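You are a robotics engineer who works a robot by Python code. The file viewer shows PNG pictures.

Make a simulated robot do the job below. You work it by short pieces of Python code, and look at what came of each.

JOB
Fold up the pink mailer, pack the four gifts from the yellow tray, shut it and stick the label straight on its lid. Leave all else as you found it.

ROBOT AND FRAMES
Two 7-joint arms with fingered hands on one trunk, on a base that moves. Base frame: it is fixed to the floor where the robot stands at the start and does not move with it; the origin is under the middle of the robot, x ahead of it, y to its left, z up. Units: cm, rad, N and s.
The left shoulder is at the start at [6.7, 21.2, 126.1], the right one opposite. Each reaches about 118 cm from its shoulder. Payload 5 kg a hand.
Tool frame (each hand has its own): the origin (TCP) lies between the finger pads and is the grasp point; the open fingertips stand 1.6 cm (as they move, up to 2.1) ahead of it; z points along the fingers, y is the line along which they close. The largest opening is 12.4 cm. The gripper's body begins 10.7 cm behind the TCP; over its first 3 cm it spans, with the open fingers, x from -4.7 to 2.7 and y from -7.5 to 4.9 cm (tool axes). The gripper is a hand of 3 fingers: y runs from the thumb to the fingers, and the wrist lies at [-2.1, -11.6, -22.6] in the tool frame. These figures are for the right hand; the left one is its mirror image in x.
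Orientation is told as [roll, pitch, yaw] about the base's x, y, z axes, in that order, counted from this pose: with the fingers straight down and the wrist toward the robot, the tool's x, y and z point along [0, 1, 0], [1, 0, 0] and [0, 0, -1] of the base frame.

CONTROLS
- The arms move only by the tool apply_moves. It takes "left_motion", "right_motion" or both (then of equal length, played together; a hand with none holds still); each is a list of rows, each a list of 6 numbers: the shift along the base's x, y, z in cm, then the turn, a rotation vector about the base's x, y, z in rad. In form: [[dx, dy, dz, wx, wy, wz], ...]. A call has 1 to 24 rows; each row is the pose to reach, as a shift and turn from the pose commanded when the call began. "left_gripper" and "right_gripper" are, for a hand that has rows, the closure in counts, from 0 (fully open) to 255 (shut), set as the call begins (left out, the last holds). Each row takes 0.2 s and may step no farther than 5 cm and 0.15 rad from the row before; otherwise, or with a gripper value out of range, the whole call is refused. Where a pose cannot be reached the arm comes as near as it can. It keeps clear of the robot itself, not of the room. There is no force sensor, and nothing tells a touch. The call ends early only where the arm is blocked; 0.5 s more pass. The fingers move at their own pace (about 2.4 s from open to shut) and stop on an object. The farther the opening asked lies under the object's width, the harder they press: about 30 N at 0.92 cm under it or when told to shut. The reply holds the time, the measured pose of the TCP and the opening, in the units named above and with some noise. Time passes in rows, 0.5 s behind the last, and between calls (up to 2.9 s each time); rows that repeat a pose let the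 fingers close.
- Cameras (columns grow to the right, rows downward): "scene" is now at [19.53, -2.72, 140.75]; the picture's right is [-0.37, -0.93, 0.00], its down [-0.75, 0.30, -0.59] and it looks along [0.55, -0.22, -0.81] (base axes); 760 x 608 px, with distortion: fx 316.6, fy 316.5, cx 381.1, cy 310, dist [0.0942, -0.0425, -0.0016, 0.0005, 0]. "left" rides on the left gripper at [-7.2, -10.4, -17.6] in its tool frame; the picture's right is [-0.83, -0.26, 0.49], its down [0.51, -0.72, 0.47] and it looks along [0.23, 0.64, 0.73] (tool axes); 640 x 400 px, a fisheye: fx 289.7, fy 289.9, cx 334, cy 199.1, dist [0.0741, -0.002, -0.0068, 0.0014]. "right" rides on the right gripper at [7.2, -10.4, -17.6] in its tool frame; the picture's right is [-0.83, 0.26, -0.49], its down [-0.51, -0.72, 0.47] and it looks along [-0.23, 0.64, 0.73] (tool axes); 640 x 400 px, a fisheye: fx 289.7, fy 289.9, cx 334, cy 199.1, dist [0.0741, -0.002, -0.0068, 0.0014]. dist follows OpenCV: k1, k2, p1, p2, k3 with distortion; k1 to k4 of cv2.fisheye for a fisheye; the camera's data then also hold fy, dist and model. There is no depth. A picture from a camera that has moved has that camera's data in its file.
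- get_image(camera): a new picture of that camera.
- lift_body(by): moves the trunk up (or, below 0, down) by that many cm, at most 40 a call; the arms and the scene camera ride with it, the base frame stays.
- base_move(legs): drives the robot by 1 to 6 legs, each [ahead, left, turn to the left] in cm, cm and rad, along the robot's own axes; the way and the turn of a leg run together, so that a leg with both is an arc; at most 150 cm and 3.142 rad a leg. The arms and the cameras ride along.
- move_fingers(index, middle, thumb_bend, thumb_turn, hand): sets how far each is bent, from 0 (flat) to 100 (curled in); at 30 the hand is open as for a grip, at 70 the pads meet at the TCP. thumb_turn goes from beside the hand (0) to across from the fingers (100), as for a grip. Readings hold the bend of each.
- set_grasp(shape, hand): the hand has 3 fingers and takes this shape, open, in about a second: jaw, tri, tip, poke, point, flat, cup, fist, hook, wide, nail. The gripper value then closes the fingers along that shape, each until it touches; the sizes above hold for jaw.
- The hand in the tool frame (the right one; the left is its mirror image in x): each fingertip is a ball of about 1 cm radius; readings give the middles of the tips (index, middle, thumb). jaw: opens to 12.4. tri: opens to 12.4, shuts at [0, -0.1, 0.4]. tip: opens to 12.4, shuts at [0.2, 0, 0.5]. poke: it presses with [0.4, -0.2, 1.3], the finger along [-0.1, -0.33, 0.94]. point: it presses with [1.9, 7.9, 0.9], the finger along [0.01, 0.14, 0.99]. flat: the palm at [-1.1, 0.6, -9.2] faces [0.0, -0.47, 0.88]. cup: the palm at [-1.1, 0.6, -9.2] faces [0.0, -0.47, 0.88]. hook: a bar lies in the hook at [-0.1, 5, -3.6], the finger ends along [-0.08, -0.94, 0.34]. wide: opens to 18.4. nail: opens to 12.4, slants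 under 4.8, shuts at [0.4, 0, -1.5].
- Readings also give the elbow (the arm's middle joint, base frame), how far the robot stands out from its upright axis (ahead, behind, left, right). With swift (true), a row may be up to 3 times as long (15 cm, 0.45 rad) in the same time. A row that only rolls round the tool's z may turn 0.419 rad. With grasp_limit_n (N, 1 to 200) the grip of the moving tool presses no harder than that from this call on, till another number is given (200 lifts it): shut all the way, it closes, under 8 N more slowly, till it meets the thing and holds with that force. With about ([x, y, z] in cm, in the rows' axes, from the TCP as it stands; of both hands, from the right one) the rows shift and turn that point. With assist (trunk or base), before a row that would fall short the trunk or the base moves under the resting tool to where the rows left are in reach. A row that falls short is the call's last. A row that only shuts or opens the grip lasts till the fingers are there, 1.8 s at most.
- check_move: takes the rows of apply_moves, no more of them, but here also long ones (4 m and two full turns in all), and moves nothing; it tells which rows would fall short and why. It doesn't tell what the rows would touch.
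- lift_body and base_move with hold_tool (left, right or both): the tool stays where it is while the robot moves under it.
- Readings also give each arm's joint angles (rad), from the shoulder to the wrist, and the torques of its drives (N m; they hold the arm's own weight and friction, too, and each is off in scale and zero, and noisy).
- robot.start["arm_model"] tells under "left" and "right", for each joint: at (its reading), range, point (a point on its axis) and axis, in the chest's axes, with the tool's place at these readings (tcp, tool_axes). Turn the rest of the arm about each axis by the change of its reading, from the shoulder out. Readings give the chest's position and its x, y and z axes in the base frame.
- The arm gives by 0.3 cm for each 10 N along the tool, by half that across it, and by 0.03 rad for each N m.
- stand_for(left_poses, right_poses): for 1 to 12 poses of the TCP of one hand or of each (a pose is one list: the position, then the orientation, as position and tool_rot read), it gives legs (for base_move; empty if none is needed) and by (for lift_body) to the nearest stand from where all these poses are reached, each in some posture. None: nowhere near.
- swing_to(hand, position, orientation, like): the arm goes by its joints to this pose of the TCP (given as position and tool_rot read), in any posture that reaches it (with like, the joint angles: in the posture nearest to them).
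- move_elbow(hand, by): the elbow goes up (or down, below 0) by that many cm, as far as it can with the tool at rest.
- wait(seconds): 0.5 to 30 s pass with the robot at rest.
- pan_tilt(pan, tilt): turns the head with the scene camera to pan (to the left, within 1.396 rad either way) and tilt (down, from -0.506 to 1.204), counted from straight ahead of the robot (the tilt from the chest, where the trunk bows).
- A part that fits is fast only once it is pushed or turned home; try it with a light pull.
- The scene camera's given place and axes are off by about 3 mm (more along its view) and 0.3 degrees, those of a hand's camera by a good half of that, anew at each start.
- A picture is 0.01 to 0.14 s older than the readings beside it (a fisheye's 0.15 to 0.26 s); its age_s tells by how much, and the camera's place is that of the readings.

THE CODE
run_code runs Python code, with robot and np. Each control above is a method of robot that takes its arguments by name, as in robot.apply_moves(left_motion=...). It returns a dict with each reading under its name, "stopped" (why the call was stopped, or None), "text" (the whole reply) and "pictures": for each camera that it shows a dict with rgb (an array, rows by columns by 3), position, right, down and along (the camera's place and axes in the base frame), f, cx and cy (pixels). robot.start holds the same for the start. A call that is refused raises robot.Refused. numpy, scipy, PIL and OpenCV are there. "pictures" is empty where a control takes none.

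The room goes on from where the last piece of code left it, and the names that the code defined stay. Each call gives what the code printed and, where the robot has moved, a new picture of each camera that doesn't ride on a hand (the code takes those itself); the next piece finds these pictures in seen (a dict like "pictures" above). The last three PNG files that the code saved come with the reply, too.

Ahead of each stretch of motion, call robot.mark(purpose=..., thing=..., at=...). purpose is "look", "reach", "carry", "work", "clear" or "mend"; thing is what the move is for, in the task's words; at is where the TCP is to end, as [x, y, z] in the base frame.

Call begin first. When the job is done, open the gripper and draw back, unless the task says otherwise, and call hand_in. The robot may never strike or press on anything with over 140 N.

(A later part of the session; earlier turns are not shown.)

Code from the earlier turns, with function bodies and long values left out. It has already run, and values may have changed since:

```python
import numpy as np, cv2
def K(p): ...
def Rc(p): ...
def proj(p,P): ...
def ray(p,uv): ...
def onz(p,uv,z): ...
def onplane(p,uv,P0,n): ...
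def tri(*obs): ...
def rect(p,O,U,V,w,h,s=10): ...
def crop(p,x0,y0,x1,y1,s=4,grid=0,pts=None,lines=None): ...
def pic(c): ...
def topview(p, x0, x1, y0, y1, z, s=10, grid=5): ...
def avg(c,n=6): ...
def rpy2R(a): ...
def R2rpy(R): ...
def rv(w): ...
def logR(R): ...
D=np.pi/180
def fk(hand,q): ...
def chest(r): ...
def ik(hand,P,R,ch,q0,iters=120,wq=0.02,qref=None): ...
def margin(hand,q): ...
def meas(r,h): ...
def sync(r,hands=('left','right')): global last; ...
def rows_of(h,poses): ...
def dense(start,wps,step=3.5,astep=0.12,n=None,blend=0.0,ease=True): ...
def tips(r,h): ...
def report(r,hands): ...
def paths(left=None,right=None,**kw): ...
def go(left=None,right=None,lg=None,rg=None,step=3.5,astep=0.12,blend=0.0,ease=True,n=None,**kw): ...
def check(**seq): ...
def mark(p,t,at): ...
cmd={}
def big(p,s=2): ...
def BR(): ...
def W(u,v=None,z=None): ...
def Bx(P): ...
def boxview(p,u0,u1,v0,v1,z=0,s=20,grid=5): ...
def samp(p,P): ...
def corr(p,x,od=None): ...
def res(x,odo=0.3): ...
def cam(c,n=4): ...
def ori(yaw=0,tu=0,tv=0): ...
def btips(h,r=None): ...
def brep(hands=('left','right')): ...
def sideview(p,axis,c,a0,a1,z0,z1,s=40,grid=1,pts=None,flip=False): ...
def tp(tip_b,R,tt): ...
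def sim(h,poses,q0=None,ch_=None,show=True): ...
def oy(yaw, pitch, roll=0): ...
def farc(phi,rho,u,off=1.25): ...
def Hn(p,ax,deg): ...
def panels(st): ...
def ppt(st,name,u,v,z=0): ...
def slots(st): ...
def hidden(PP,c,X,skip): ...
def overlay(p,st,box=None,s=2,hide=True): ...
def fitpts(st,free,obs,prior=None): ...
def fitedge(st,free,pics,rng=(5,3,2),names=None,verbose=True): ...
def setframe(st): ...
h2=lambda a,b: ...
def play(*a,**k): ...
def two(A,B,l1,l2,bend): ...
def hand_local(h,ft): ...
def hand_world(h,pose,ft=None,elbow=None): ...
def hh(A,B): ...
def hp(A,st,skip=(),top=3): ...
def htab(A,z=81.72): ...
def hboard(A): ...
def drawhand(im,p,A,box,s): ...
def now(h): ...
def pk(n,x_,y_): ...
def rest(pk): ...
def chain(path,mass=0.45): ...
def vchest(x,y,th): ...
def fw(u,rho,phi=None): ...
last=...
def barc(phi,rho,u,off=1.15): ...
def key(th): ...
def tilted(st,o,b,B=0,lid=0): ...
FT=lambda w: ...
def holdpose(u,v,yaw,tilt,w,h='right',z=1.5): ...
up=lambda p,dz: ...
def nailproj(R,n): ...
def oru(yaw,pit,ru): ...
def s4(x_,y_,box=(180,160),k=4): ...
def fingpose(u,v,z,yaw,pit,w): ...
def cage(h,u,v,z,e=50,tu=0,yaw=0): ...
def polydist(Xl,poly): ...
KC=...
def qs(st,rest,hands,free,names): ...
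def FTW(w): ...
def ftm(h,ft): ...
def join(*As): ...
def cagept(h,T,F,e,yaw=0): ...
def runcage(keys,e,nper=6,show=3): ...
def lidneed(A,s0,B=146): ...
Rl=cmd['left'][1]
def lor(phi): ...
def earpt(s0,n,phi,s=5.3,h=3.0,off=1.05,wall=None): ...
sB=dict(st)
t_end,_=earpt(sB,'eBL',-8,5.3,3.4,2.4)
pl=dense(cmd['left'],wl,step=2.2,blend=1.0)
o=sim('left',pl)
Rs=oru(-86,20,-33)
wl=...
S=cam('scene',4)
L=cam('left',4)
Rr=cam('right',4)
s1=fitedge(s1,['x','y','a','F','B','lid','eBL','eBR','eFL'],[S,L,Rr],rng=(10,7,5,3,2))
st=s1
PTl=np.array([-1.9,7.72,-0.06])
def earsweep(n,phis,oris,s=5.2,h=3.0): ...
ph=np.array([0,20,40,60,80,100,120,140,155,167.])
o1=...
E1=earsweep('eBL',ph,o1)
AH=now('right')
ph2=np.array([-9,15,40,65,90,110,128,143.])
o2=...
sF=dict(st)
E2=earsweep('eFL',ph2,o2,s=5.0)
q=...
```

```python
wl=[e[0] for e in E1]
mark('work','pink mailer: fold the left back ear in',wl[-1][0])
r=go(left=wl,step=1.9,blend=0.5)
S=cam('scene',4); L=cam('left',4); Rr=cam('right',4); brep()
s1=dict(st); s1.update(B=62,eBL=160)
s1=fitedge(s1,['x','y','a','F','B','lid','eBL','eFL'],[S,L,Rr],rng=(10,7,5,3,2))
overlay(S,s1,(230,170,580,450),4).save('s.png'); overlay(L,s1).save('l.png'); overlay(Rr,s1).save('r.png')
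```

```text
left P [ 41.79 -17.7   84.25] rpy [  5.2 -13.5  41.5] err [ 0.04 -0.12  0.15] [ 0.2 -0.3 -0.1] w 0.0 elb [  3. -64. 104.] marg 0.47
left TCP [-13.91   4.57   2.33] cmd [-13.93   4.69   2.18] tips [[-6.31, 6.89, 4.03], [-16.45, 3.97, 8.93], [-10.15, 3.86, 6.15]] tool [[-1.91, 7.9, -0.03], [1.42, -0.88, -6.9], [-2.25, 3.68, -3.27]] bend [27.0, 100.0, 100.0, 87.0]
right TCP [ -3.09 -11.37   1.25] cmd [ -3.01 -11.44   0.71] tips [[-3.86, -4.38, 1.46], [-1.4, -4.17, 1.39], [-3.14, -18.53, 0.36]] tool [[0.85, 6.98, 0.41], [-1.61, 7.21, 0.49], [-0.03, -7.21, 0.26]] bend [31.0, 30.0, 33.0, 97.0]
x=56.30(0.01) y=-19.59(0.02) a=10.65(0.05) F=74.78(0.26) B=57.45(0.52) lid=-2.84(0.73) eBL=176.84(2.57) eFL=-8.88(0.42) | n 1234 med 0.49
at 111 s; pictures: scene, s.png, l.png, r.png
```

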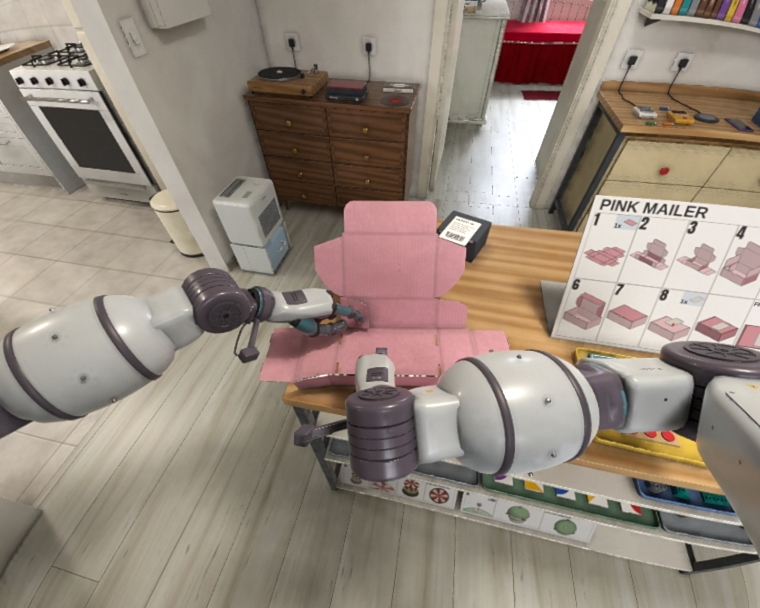

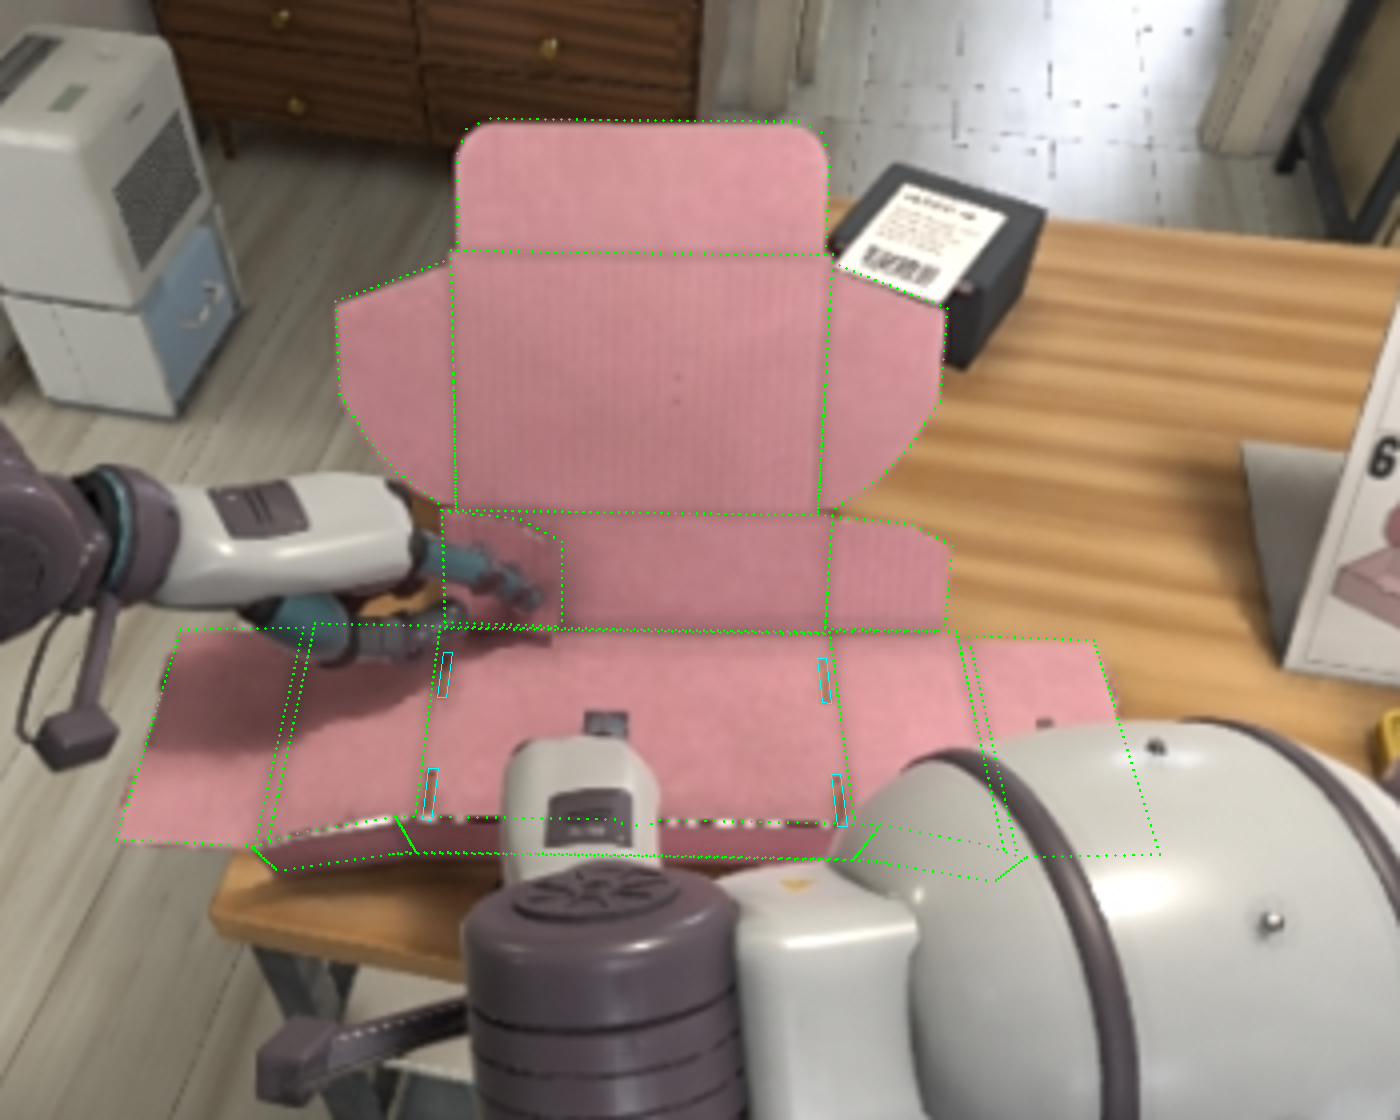

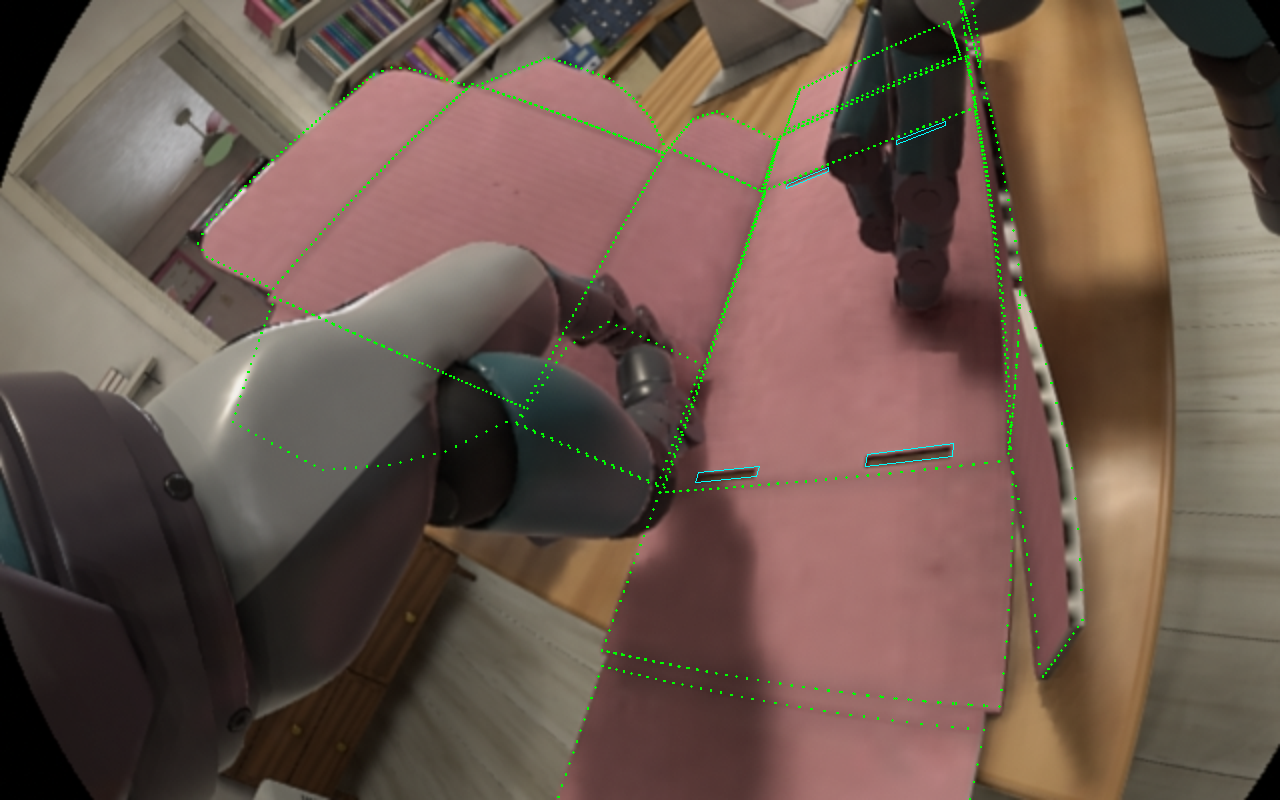

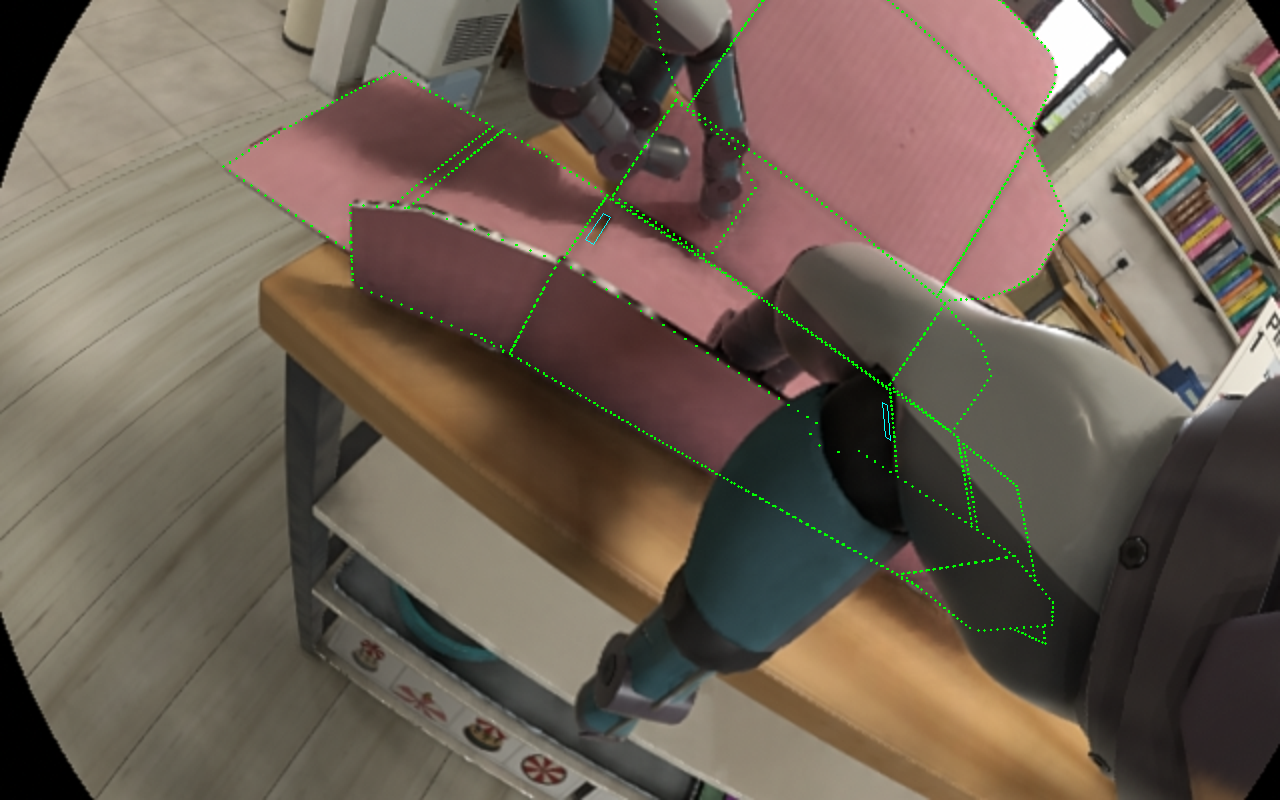

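```python
via=[([-8.2,4.8,4.6],oru(-62,11,5)),([-11.5,3.2,4.8],oru(-66,12,5)),([-15.3,2.2,4.4],oru(-68,12,6)),([-19.8,-3,3.8],oru(-70,12,9)),([-20.8,-9,3.2],oru(-71,12,12)),([-19.6,-11.8,2.9],oru(-72,12,14)),([-16.3,-11.2,2.7],oru(-72,12,14))]
wl=[tp(t,o,PTl) for t,o in via]
pl1=dense(cmd['left'],wl,step=3.0,blend=0.8,ease=True)
sB=dict(st); sB['eBL']=80
o=sim('left',pl1)
for i,p in enumerate(pl1):
    A=hand_world('left',p,None,o[i,8:11]); print(i,Bx(p[0]+p[1]@PTl).round(1),hp(A,sB,top=2),hh(A,AH)[0])
if min(hp(hand_world('left',p),sB,skip=('eBL',),top=1)[0][0] for p in pl1)>0.4:
    mark('reach','pink mailer: left front ear',wl[-1][0]); r=play(left=pl1)
    S=cam('scene',4); L=cam('left',4); Rr=cam('right',4)
    s1=dict(st); s1.update(B=66,eBL=80)
    s1=fitedge(s1,['x','y','a','F','B','lid','eBL','eFL'],[S,L,Rr],rng=(10,7,5,3,2))
    overlay(S,s1,(230,170,580,450),4).save('s.png'); overlay(L,s1).save('l.png'); overlay(Rr,s1).save('r.png')
```

```text
left maxerr 0.0 min margins [1.84 1.07 1.57 0.25 0.92 1.31 1.79] elbow end [ -3. -79. 118.] min z 105.0
0 [-7.   6.3  4.1] [(-0.8, 'thumb', 'eBL'), (0.5, 'middle', 'eBL')] 9.1
1 [-8.7  4.6  4.6] [(-0.6, 'thumb', 'eBL'), (0.3, 'index', 'eBL')] 8.7
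2 [-11.3   3.3   4.8] [(-0.8, 'index', 'eBL'), (2.1, 'thumb', 'eBL')] 9.1
3 [-14.1   2.5   4.5] [(0.4, 'index', 'eBL'), (3.3, 'index', 'oL')] 10.5
4 [-16.3   1.    4.3] [(2.6, 'index', 'eBL'), (3.0, 'index', 'oL')] 11.7
5 [-18.3  -1.2   4. ] [(2.8, 'index', 'oL'), (2.9, 'index', 'brL')] 12.7
6 [-19.9  -3.6   3.7] [(2.5, 'index', 'brL'), (2.5, 'index', 'iL')] 13.8
7 [-20.4  -6.4   3.5] [(2.2, 'index', 'brL'), (2.2, 'index', 'iL')] 14.2
8 [-20.6  -9.3   3.2] [(1.1, 'index', 'eFL'), (2.6, 'index', 'iL')] 14.7
9 [-19.3 -11.6   2.9] [(1.2, 'index', 'eFL'), (3.8, 'index', 'oL')] 14.0
10 [-17.1 -11.3   2.7] [(0.9, 'index', 'eFL'), (3.5, 'index', 'oL')] 11.9
11 [-16.3 -11.2   2.7] [(0.9, 'index', 'eFL'), (3.0, 'thumb', 'eFL')] 11.2
left P [ 34.78 -35.34  82.95] rpy [ 13.9 -16.   25.2] err [ 0.04 -0.17  0.07] [ 0.  -0.  -0.1] w 11.9 elb [ -2. -79. 118.] marg 0.24
x=56.38(0.02) y=-19.71(0.02) a=10.76(0.06) F=74.26(0.24) B=55.28(0.51) lid=-1.43(0.75) eBL=85.03(0.39) eFL=-9.21(0.45) | n 1089 med 0.31
at 114 s; pictures: scene, s.png, l.png, r.png
```

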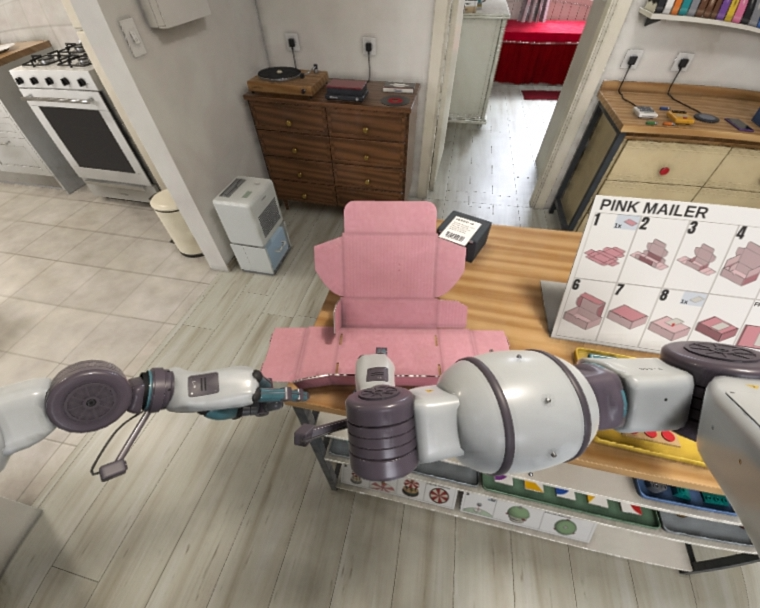

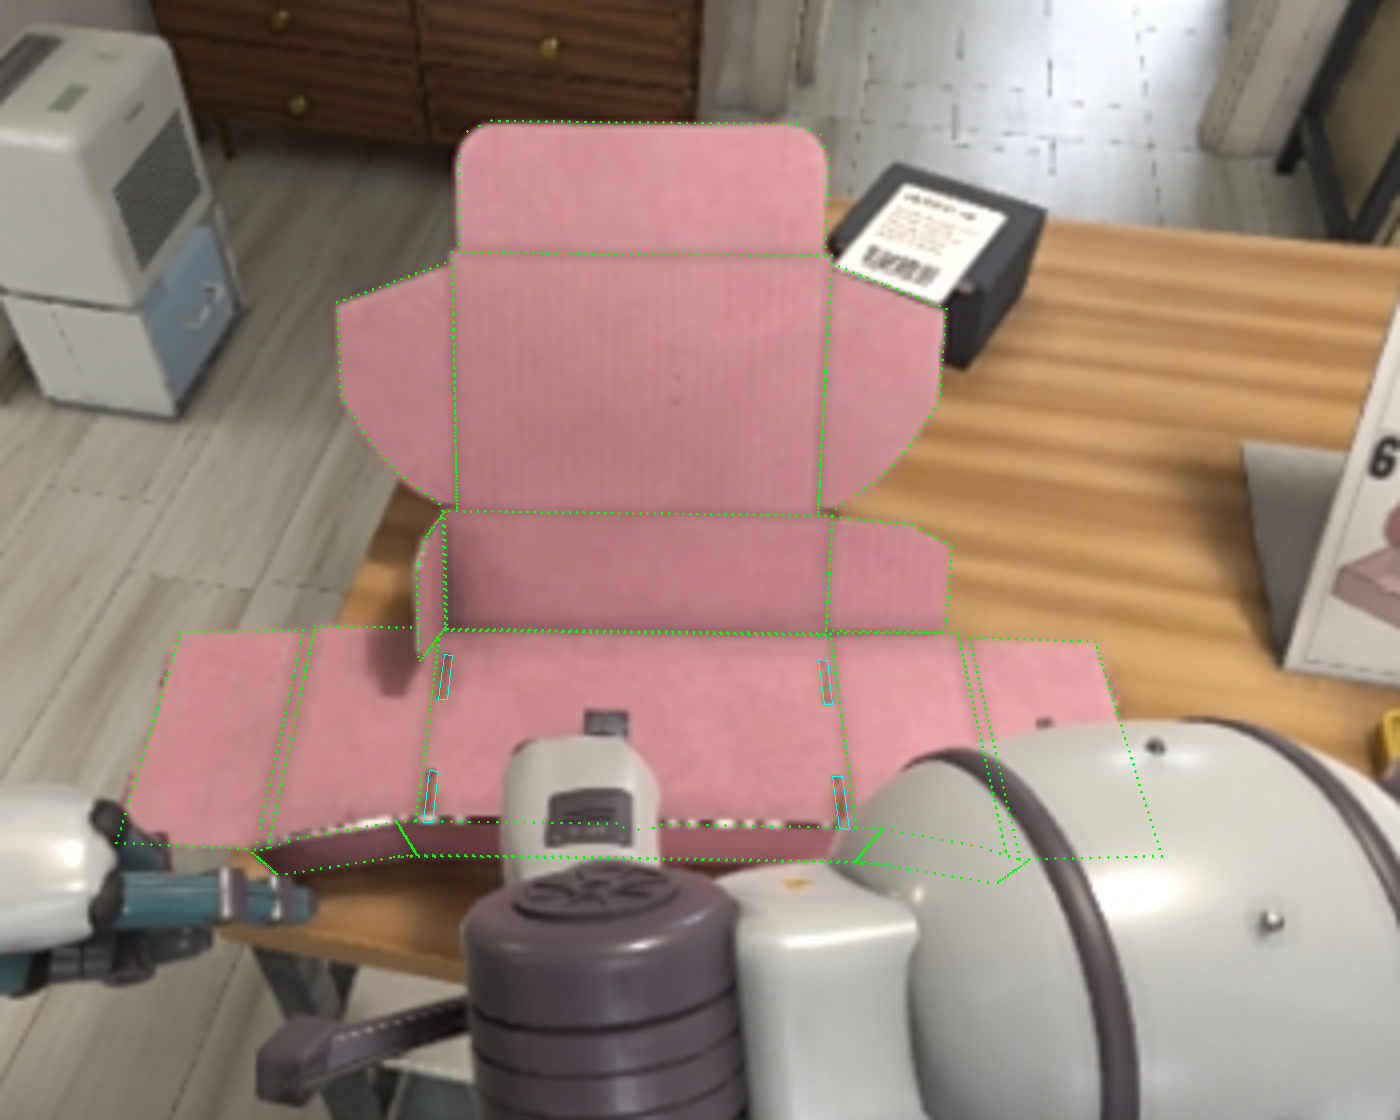

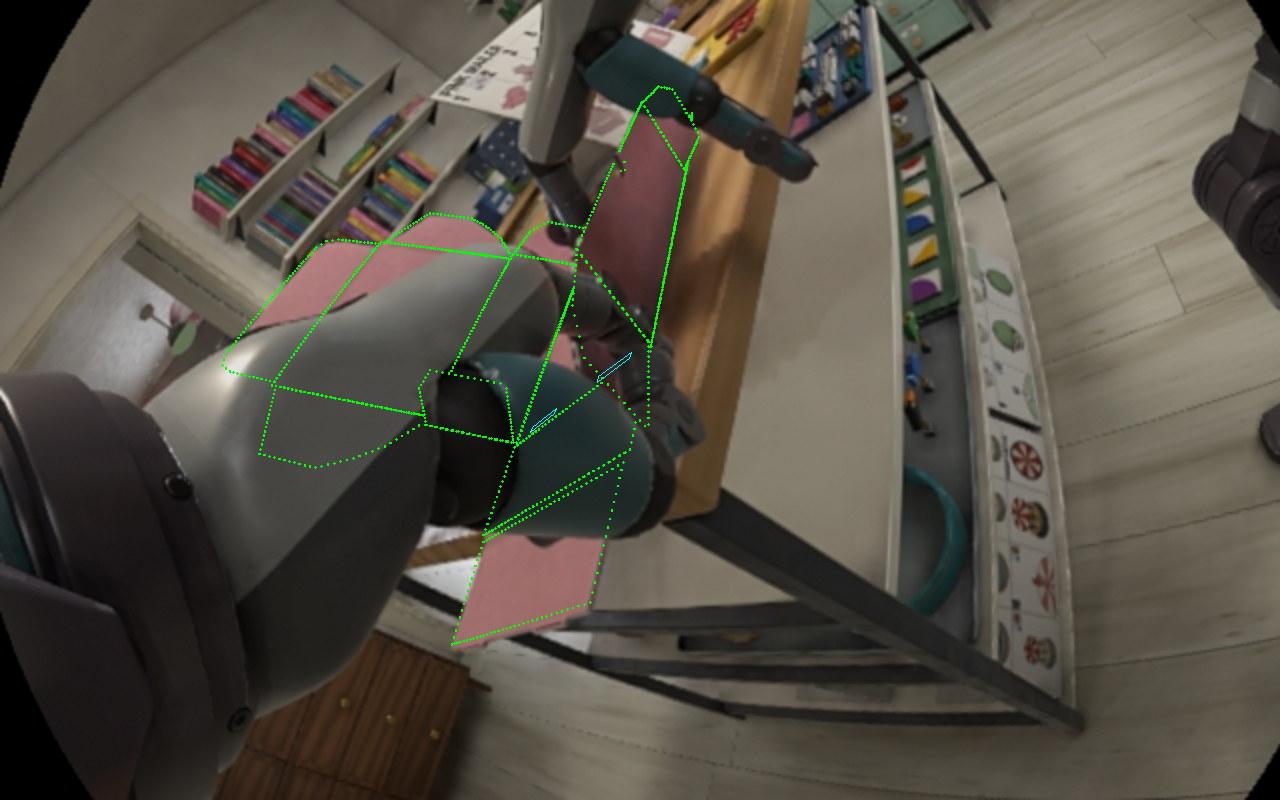

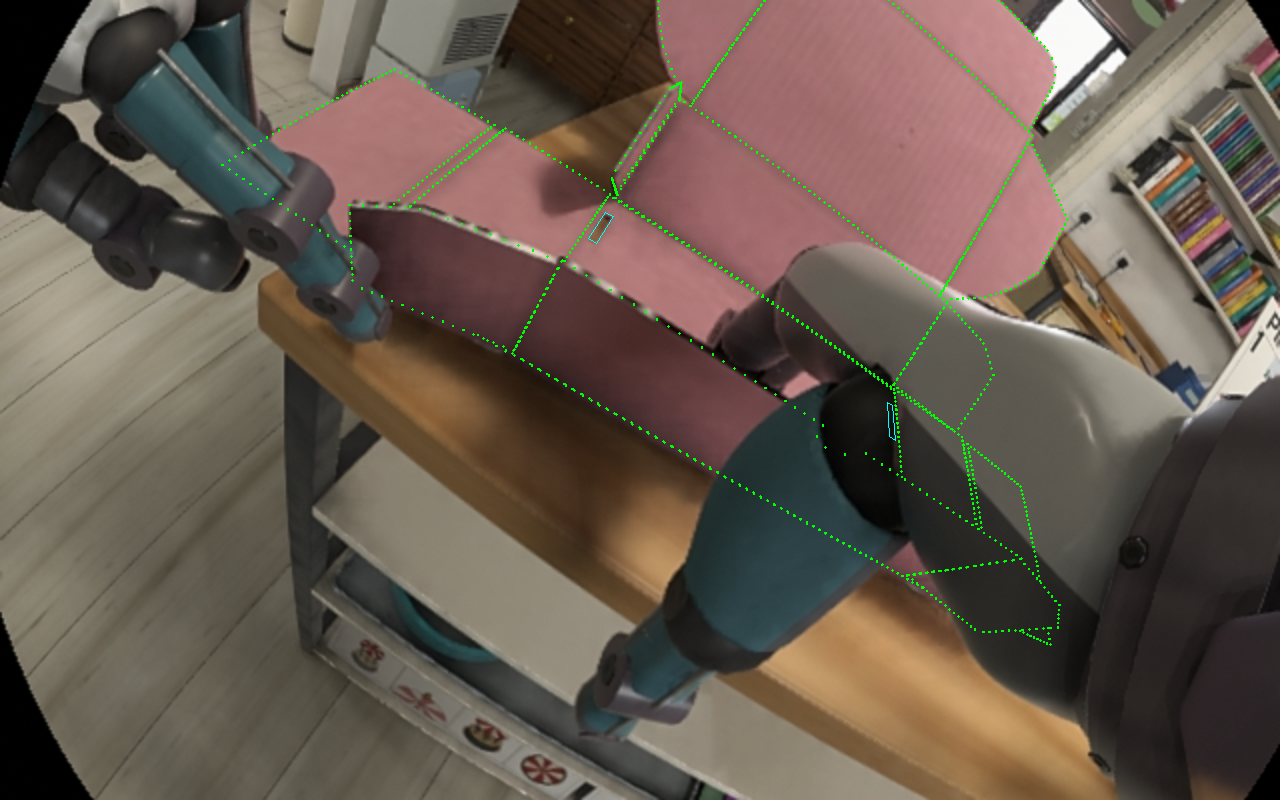

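```python
st=s1; setframe(st)
ph2=np.array([-9,15,40,65,90,110,128,144.])
o2=[oru(np.interp(f,[-9,60,143],[-72,-80,-96]),12,np.interp(f,[-9,90,143],[14,2,-5])) for f in ph2]
AH=now('right'); wl=[]
for f,o in zip(ph2,o2):
    t,s_=earpt(st,'eFL',f,5.0,np.interp(f,[0,90],[2.8,2.0]),1.05,np.interp(f,[0,40,144],[77,80,78])); p=tp(t,o,PTl); wl.append(p)
    A=hand_world('left',p); print(f,t.round(1),hp(A,s_,top=3),hh(A,AH),hp(AH,s_,skip=('base','F'),top=1))
mark('work','pink mailer: fold the left front ear in',wl[-1][0])
r=go(left=wl,step=1.9,blend=0.5)
S=cam('scene',4); L=cam('left',4); Rr=cam('right',4); brep()
s1=dict(st); s1.update(F=72,eFL=140)
s1=fitedge(s1,['x','y','a','F','B','lid','eBL','eFL'],[S,L,Rr],rng=(8,5,3,2))
overlay(S,s1,(230,170,580,450),4).save('s.png'); overlay(L,s1).save('l.png'); overlay(Rr,s1).save('r.png')
```

```text
-9.0 [-16.1  -9.9   2.4] [(-0.0, 'index', 'eFL'), (2.2, 'index', 'oL'), (2.2, 'thumb', 'eFL')] (10.8, 'index', 'index') [(6.0, 'index', 'eFL')]
15.0 [-16.4  -7.8   2.7] [(-0.0, 'index', 'eFL'), (1.5, 'index', 'oL'), (2.6, 'index', 'brL')] (10.6, 'index', 'index') [(6.0, 'index', 'eFL')]
40.0 [-15.9  -5.6   2.9] [(-0.0, 'index', 'eFL'), (1.7, 'index', 'oL'), (2.3, 'thumb', 'iL')] (9.9, 'index', 'index') [(5.9, 'index', 'eFL')]
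65.0 [-14.5  -3.9   3. ] [(0.0, 'index', 'eFL'), (1.8, 'index', 'oL'), (2.5, 'thumb', 'iL')] (8.5, 'index', 'index') [(5.9, 'index', 'eFL')]
90.0 [-12.4  -2.9   3. ] [(0.0, 'index', 'eFL'), (1.8, 'index', 'oL'), (2.0, 'index', 'base')] (6.7, 'index', 'index') [(5.8, 'index', 'eFL')]
110.0 [-10.7  -2.8   3. ] [(0.1, 'index', 'eFL'), (1.9, 'index', 'base'), (2.0, 'index', 'oL')] (5.0, 'index', 'index') [(4.6, 'index', 'eFL')]
128.0 [-9.1 -3.3  3. ] [(0.1, 'index', 'eFL'), (1.8, 'index', 'base'), (2.3, 'middle', 'eBL')] (3.4, 'index', 'index') [(2.6, 'index', 'eFL')]
144.0 [-7.9 -4.1  2.8] [(0.1, 'index', 'eFL'), (1.4, 'middle', 'eBL'), (1.7, 'index', 'base')] (2.0, 'index', 'index') [(0.7, 'index', 'eFL')]
left P [ 41.62 -24.59  83.05] rpy [ -5.2 -12.6   6. ] err [-0.09 -0.52  0.21] [-0.  -0.1  0.1] w 0.0 elb [  4. -61. 104.] marg 0.68
left TCP [-15.41  -2.04   1.13] cmd [-15.23  -1.55   0.92] tips [[-8.04, -4.53, 2.97], [-17.56, 0.19, 7.52], [-12.75, -4.21, 5.31]] tool [[-1.87, 7.77, 0.02], [1.42, -0.88, -6.9], [-2.25, 3.68, -3.27]] bend [28.0, 100.0, 100.0, 87.0]
right TCP [ -3.19 -11.29   1.24] cmd [ -3.1  -11.34   0.71] tips [[-3.91, -4.29, 1.43], [-1.57, -4.04, 1.31], [-3.3, -18.45, 0.36]] tool [[0.85, 6.98, 0.41], [-1.48, 7.26, 0.55], [-0.03, -7.21, 0.26]] bend [31.0, 30.0, 33.0, 97.0]
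x=56.31(0.01) y=-19.70(0.02) a=10.55(0.04) F=71.82(0.33) B=55.59(0.45) lid=-1.60(0.65) eBL=85.03(0.52) eFL=151.81(0.70) | n 1021 med 0.28
at 117 s; pictures: scene, s.png, l.png, r.png
```

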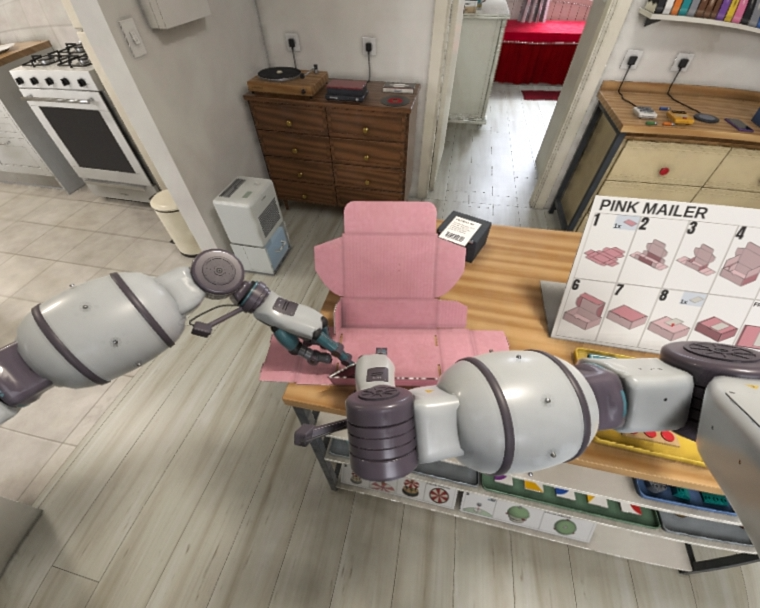

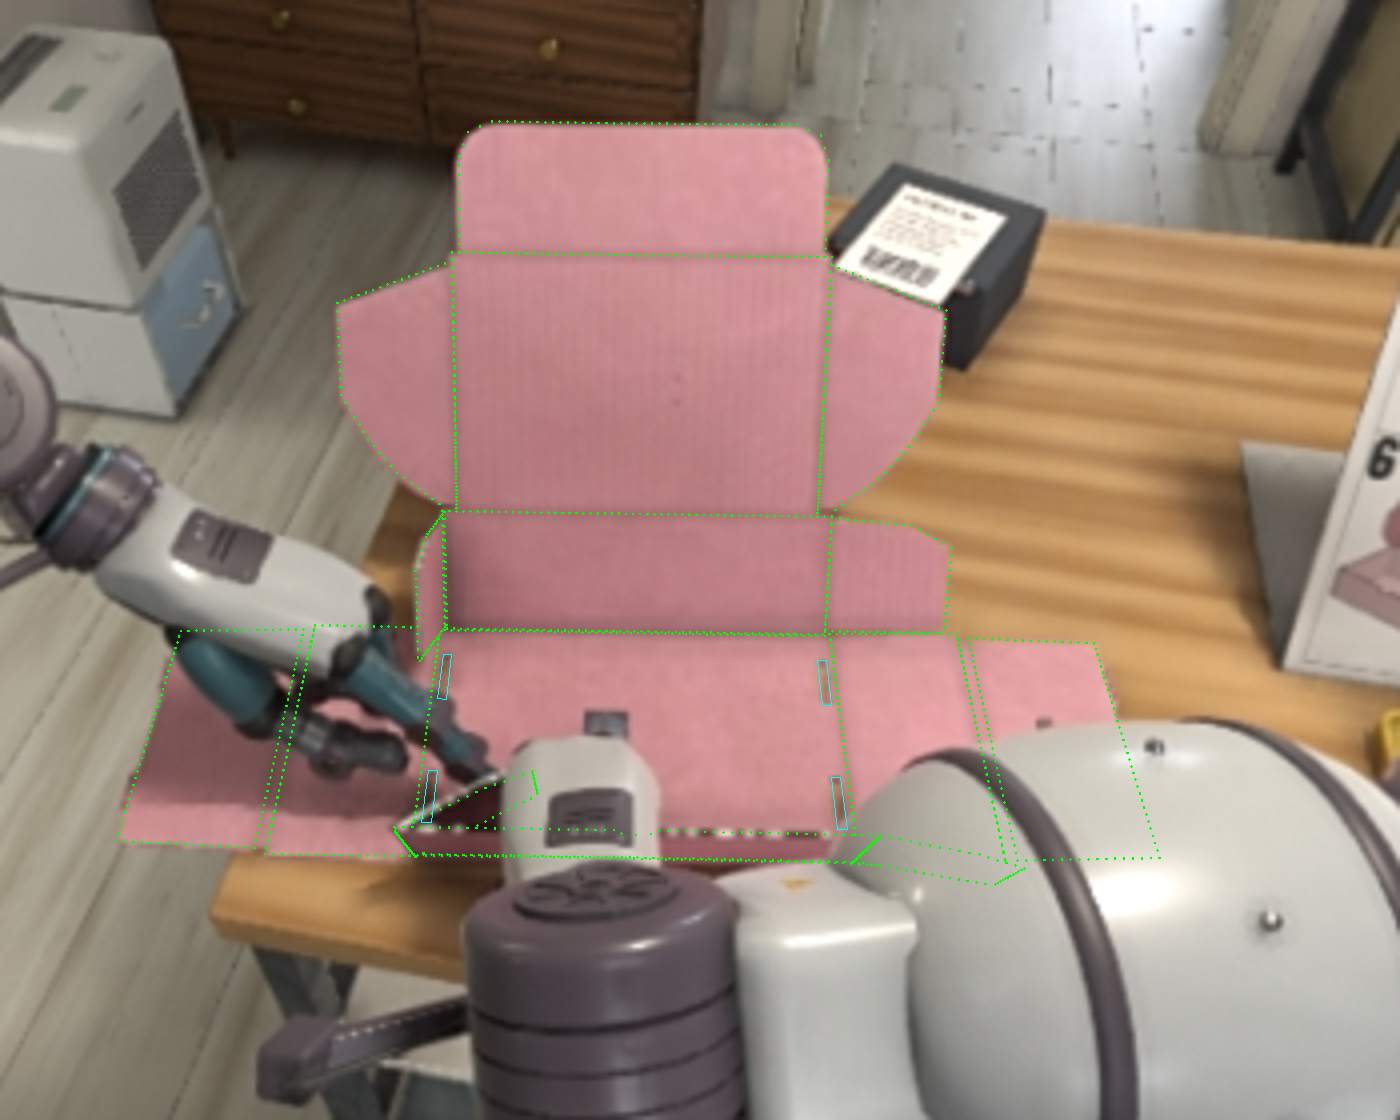

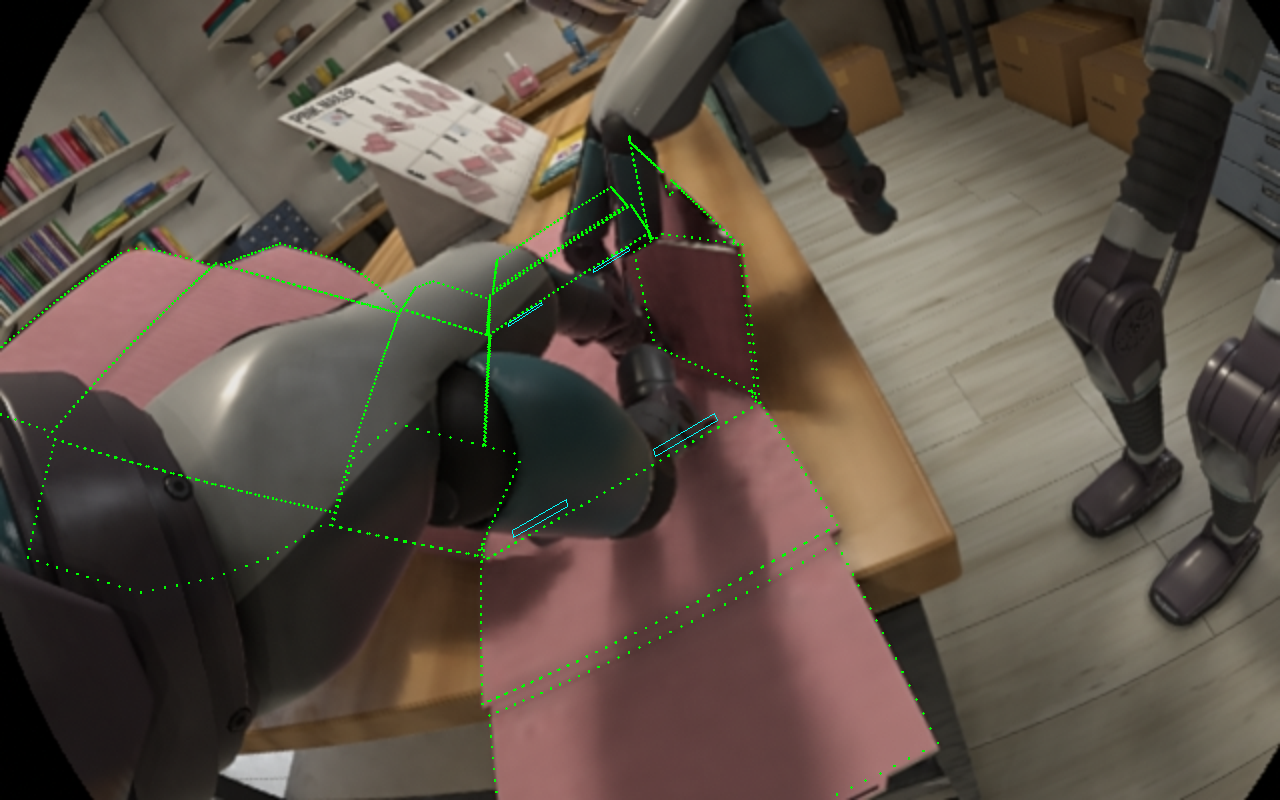

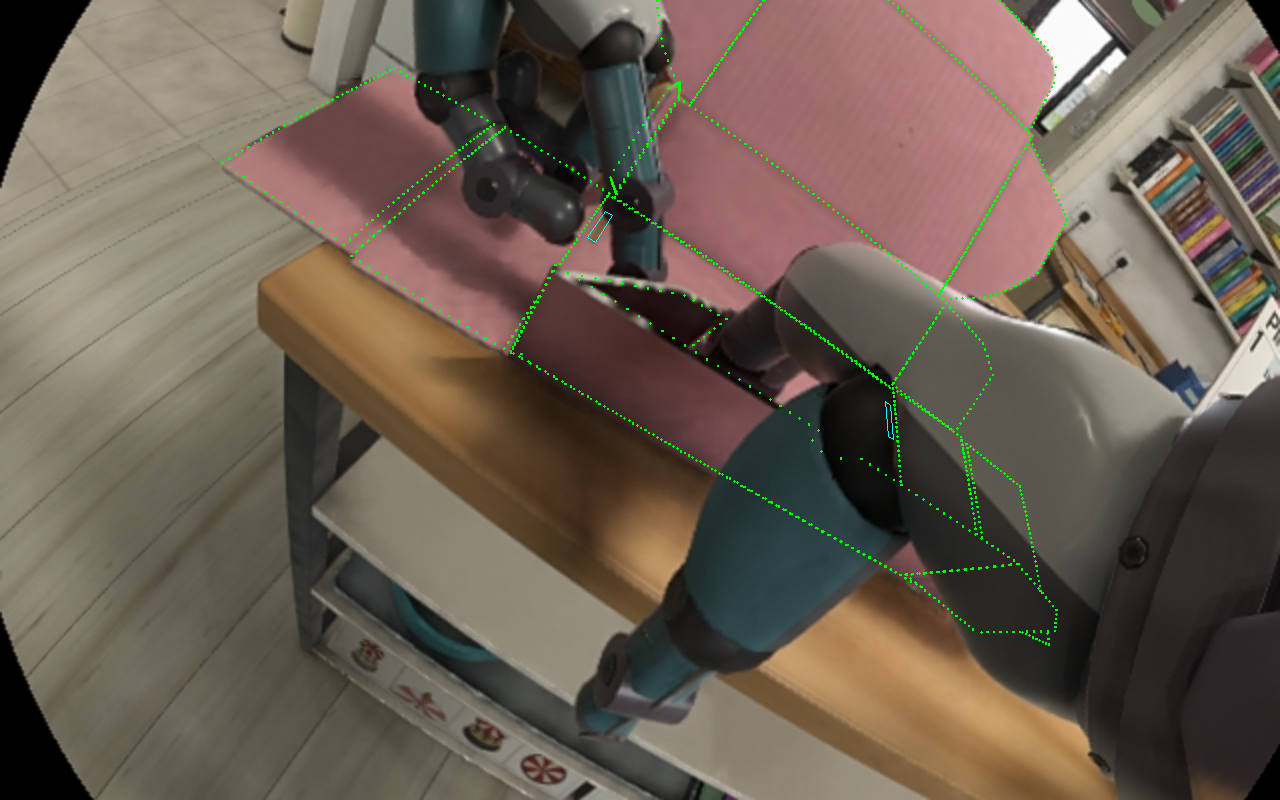

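```python
st=s1; setframe(st); s0=dict(st); s0.update(eFL=80,F=72)
v0=-2.0
out=[([-10.4,-2.6,3.1],oru(-92,12,-3)),([-13.5,-2.0,3.3],oru(-88,13,0)),([-22,-2,3.6],oru(-84,24,0)),([-28.5,v0,2.2],oru(-82,44,0)),([-30.3,v0,-2.2],oru(-82,58,0)),([-25.0,v0,-2.4],oru(-82,62,0))]
lift=[([-24.6,v0,1],62),([-23.4,v0,4.2],60),([-21,v0,6.6],56),([-17.8,v0,7.1],50),([-15,v0,6.5],44),([-12.95,v0,5.9],38)]
wl=[tp(t,o,PTl) for t,o in out]; p1=dense(cmd['left'],wl,step=3.0,blend=0.8)
wl2=[tp(t,oru(-82,p,0),PTl) for t,p in lift]; p2=dense(p1[-1],wl2,step=0.45,astep=0.05,blend=1.0,ease=False)
o=sim('left',p1+p2)
for i,p in enumerate(p1):
    A=hand_world('left',p,None,o[i,8:11]); print(i,Bx(p[0]+p[1]@PTl).round(1),hp(A,s0,top=2),htab(A),o[i,8:11].round(),o[i,11:].round(2)[3:])
hands=[hand_world('left',p) for p in p2]
for kb in (0.35,0.18):
    KC.update(b1L=kb,b2L=kb); res=qs(s0,s0,hands,['oL','b1L','b2L'],['oL','brL','iL'])
    for i in range(0,len(res),4):
        s,rs,c=res[i]; print(Bx(p2[i][0]+p2[i][1]@PTl).round(1),{k:round(s[k]) for k in ('oL','b1L','b2L')},c,htab(hands[i]))
    print(res[-1][0]['oL'],res[-1][1]['b1L'])
```

```text
left maxerr 0.0 min margins [1.79 1.22 1.57 0.66 0.09 0.55 0.95] elbow end [  2. -71. 104.] min z 94.0
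0 [-8.5 -3.8  2.9] [(-0.6, 'index', 'eFL'), (-0.3, 'thumb', 'eFL')] (2.0, 'index') [  4. -61. 105.] [ 1.82  1.88 -1.12 -1.07]
1 [-10.3  -2.7   3.1] [(-0.8, 'index', 'eFL'), (1.3, 'thumb', 'eFL')] (2.2, 'index') [  3. -62. 105.] [ 1.83  1.87 -1.09 -1.08]
2 [-13.1  -2.1   3.3] [(-0.5, 'index', 'eFL'), (2.0, 'index', 'oL')] (2.4, 'index') [  2. -65. 107.] [ 1.86  1.89 -1.02 -1.11]
3 [-16.1  -2.    3.4] [(2.1, 'index', 'oL'), (2.5, 'index', 'eFL')] (2.5, 'index') [  1. -68. 107.] [ 1.83  2.   -0.99 -1.23]
4 [-19.1  -2.    3.5] [(2.1, 'thumb', 'iL'), (2.2, 'index', 'brL')] (2.7, 'index') [  0. -70. 108.] [ 1.78  2.13 -0.98 -1.35]
5 [-22.1  -2.    3.5] [(2.2, 'index', 'iL'), (2.4, 'thumb', 'iL')] (3.3, 'index') [  0. -72. 108.] [ 1.73  2.26 -1.   -1.48]
6 [-24.2  -2.    3.2] [(1.8, 'index', 'iL'), (3.1, 'thumb', 'iL')] (4.4, 'index') [  1. -73. 107.] [ 1.64  2.41 -1.04 -1.64]
7 [-26.4  -2.    2.7] [(1.3, 'index', 'iL'), (4.2, 'thumb', 'iL')] (6.0, 'index') [  1. -74. 105.] [ 1.55  2.53 -1.12 -1.78]
8 [-28.5  -2.    2. ] [(1.3, 'index', 'iL'), (5.7, 'thumb', 'iL')] (7.7, 'index') [  3. -74. 103.] [ 1.44  2.63 -1.22 -1.88]
9 [-29.4  -2.   -0.1] [(1.5, 'index', 'iL'), (6.6, 'thumb', 'iL')] (8.4, 'index') [  5. -72.  99.] [ 1.3   2.69 -1.33 -1.97]
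10 [-30.  -2.  -2.] [(2.9, 'index', 'iL'), (7.8, 'thumb', 'iL')] (9.0, 'index') [  7. -71.  96.] [ 1.16  2.74 -1.46 -2.03]
11 [-27.6  -2.   -2.3] [(1.6, 'index', 'iL'), (5.9, 'thumb', 'iL')] (6.5, 'index') [  8. -70.  95.] [ 1.17  2.75 -1.44 -2.04]
12 [-25.6  -2.   -2.4] [(0.9, 'index', 'iL'), (4.7, 'thumb', 'iL')] (4.6, 'index') [  9. -70.  94.] [ 1.19  2.75 -1.42 -2.05]
13 [-25.   -2.   -2.4] [(0.9, 'index', 'iL'), (4.4, 'thumb', 'iL')] (4.0, 'index') [  9. -70.  94.] [ 1.19  2.76 -1.42 -2.05]
[-24.9  -2.   -2. ] {'oL': 1, 'b1L': 0, 'b2L': 0} [] (4.0, 'index')
[-24.7  -2.   -0.2] {'oL': 4, 'b1L': 2, 'b2L': 2} [] (3.8, 'index')
[-24.4  -2.    1.5] {'oL': 8, 'b1L': 4, 'b2L': 4} [] (3.7, 'index')
[-23.8  -2.    3.1] {'oL': 1, 'b1L': 0, 'b2L': 0} [] (4.1, 'index')
[-23.   -2.    4.6] {'oL': 1, 'b1L': 0, 'b2L': 0} [] (4.7, 'index')
[-21.7  -2.    5.9] {'oL': 1, 'b1L': 0, 'b2L': 0} [] (5.3, 'index')
[-20.1  -2.    6.7] {'oL': 1, 'b1L': 0, 'b2L': 0} [] (5.4, 'thumb')
[-18.  -2.   7.] {'oL': 1, 'b1L': 0, 'b2L': 0} [] (4.4, 'thumb')
[-15.8  -2.    6.7] {'oL': 1, 'b1L': 0, 'b2L': 0} [] (3.3, 'thumb')
[-13.5  -2.    6.1] {'oL': 1, 'b1L': 0, 'b2L': 0} [] (2.9, 'thumb')
0.5929319950306907 0.0
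[-24.9  -2.   -2. ] {'oL': 1, 'b1L': 0, 'b2L': 0} [] (4.0, 'index')
[-24.7  -2.   -0.2] {'oL': 3, 'b1L': 3, 'b2L': 3} [] (3.8, 'index')
[-24.4  -2.    1.5] {'oL': 7, 'b1L': 7, 'b2L': 6} [] (3.7, 'index')
[-23.8  -2.    3.1] {'oL': 1, 'b1L': 0, 'b2L': 0} [] (4.1, 'index')
[-23.   -2.    4.6] {'oL': 1, 'b1L': 0, 'b2L': 0} [] (4.7, 'index')
[-21.7  -2.    5.9] {'oL': 1, 'b1L': 0, 'b2L': 0} [] (5.3, 'index')
[-20.1  -2.    6.7] {'oL': 1, 'b1L': 0, 'b2L': 0} [] (5.4, 'thumb')
[-18.  -2.   7.] {'oL': 1, 'b1L': 0, 'b2L': 0} [] (4.4, 'thumb')
[-15.8  -2.    6.7] {'oL': 1, 'b1L': 0, 'b2L': 0} [] (3.3, 'thumb')
[-13.5  -2.    6.1] {'oL': 1, 'b1L': 0, 'b2L': 0} [] (2.9, 'thumb')
0.5929316875538229 0.0
at 117 s; pictures: none, as the robot has not moved
```

```python
src=open('lib6.py').read().replace("least_squares(f,x0,max_nfev=25)","least_squares(f,x0,max_nfev=25,bounds=(x0-np.array([1.5 if k[0] in 'obxy' else 3 for k in free]),x0+9))"); open('lib6.py','w').write(src); exec(src)
YW=-76
out=[([-10.4,-2.6,3.1],oru(-92,12,-3)),([-13.5,-2.0,3.3],oru(-87,13,0)),([-22,-2,3.6],oru(-80,24,0)),([-28.5,v0,2.2],oru(YW,42,0)),([-30.0,v0,-2.0],oru(YW,55,0)),([-25.0,v0,-2.3],oru(YW,58,0))]
lift=[([-24.6,v0,1],58),([-23.2,v0,4.4],57),([-20.6,v0,6.9],54),([-17.6,v0,7.3],49),([-15,v0,6.6],44),([-13.0,v0,5.9],38)]
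wl=[tp(t,o,PTl) for t,o in out]; p1=dense(cmd['left'],wl,step=3.0,blend=0.8)
wl2=[tp(t,oru(YW,p,0),PTl) for t,p in lift]; p2=dense(p1[-1],wl2,step=0.4,astep=0.05,blend=1.0,ease=False)
hands=[hand_world('left',p) for p in p2]
for kb in (0.35,0.18):
    KC.update(b1L=kb,b2L=kb); res=qs(s0,s0,hands,['oL','b1L','b2L'],['oL','brL','iL'])
    for i in list(range(0,len(res),4))+[-1]:
        s,rs,c=res[i]; print(Bx(p2[i][0]+p2[i][1]@PTl).round(1),{k:round(s[k]) for k in ('oL','b1L','b2L')},c,htab(hands[i]),hp(AH,s,skip=('base','F','eFL'),top=1))
r=check(left=p1+dense(p1[-1],wl2,step=2.5))
```

```text
[-25.   -2.   -1.9] {'oL': 1, 'b1L': 0, 'b2L': 0} [] (4.0, 'index') [(6.8, 'index', 'oL')]
[-24.8  -2.   -0.4] {'oL': 4, 'b1L': 2, 'b2L': 2} [] (3.8, 'index') [(6.8, 'index', 'oL')]
[-24.5  -2.    1.2] {'oL': 8, 'b1L': 4, 'b2L': 4} [] (3.7, 'index') [(6.8, 'index', 'oL')]
[-23.9  -2.    2.6] {'oL': 12, 'b1L': 6, 'b2L': 6} [] (3.9, 'index') [(6.8, 'index', 'oL')]
[-23.3  -2.    4. ] {'oL': 19, 'b1L': 7, 'b2L': 6} [('iL', 'index', 10, 0.5)] (4.4, 'index') [(6.8, 'index', 'oL')]
[-22.3  -2.    5.2] {'oL': 26, 'b1L': 8, 'b2L': 7} [('iL', 'index', 10, 0.7)] (4.9, 'index') [(6.8, 'index', 'oL')]
[-21.2  -2.    6.3] {'oL': 33, 'b1L': 9, 'b2L': 8} [('iL', 'index', 10, 0.8)] (5.6, 'index') [(6.8, 'index', 'oL')]
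[-19.7  -2.    7. ] {'oL': 42, 'b1L': 9, 'b2L': 7} [('iL', 'index', 10, 1.1)] (5.3, 'thumb') [(6.8, 'index', 'oL')]
[-17.9  -2.    7.2] {'oL': 53, 'b1L': 7, 'b2L': 5} [('iL', 'index', 10, 1.4)] (4.4, 'thumb') [(6.8, 'index', 'oL')]
[-16.   -2.    6.9] {'oL': 65, 'b1L': 3, 'b2L': 0} [('brL', 'index', 10, 1.1), ('iL', 'index', 10, 0.8)] (3.5, 'thumb') [(6.8, 'index', 'oL')]
[-14.   -2.    6.3] {'oL': 78, 'b1L': 0, 'b2L': 0} [('oL', 'index', 10, 2.7)] (2.9, 'thumb') [(6.8, 'index', 'oL')]
[-13.   -2.    5.9] {'oL': 87, 'b1L': 0, 'b2L': 0} [('oL', 'index', 10, 3.3)] (2.9, 'thumb') [(6.5, 'index', 'brL')]
[-25.   -2.   -1.9] {'oL': 1, 'b1L': 0, 'b2L': 0} [] (4.0, 'index') [(6.8, 'index', 'oL')]
[-24.8  -2.   -0.4] {'oL': 3, 'b1L': 3, 'b2L': 3} [] (3.8, 'index') [(6.8, 'index', 'oL')]
[-24.5  -2.    1.2] {'oL': 6, 'b1L': 6, 'b2L': 6} [] (3.7, 'index') [(6.8, 'index', 'oL')]
[-23.9  -2.    2.6] {'oL': 10, 'b1L': 9, 'b2L': 8} [('iL', 'index', 10, 0.3)] (3.9, 'index') [(6.8, 'index', 'oL')]
[-23.3  -2.    4. ] {'oL': 15, 'b1L': 13, 'b2L': 11} [('iL', 'index', 10, 0.5)] (4.4, 'index') [(6.8, 'index', 'oL')]
[-22.3  -2.    5.2] {'oL': 20, 'b1L': 17, 'b2L': 13} [('iL', 'index', 10, 0.6)] (4.9, 'index') [(6.8, 'index', 'oL')]
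[-21.2  -2.    6.3] {'oL': 26, 'b1L': 21, 'b2L': 16} [('iL', 'index', 10, 0.8)] (5.6, 'index') [(6.8, 'index', 'oL')]
[-19.7  -2.    7. ] {'oL': 33, 'b1L': 26, 'b2L': 19} [('iL', 'index', 10, 1.1)] (5.3, 'thumb') [(6.8, 'index', 'oL')]
[-17.9  -2.    7.2] {'oL': 48, 'b1L': 24, 'b2L': 15} [('iL', 'index', 10, 1.7)] (4.4, 'thumb') [(6.8, 'index', 'oL')]
[-16.   -2.    6.9] {'oL': 64, 'b1L': 18, 'b2L': 9} [('brL', 'index', 10, 2.0)] (3.5, 'thumb') [(6.8, 'index', 'oL')]
[-14.   -2.    6.3] {'oL': 78, 'b1L': 12, 'b2L': 4} [('oL', 'index', 10, 2.7)] (2.9, 'thumb') [(6.8, 'index', 'oL')]
[-13.   -2.    5.9] {'oL': 87, 'b1L': 9, 'b2L': 4} [('oL', 'index', 10, 3.3)] (2.9, 'thumb') [(5.6, 'palm', 'iL')]
every row is in reach
left fingertips at the last pose, as now bent (base frame): [[44.0, -24.2, 87.9], [32.5, -25.8, 88.0], [39.4, -26.8, 88.0]]
at 119 s; pictures: scene
```

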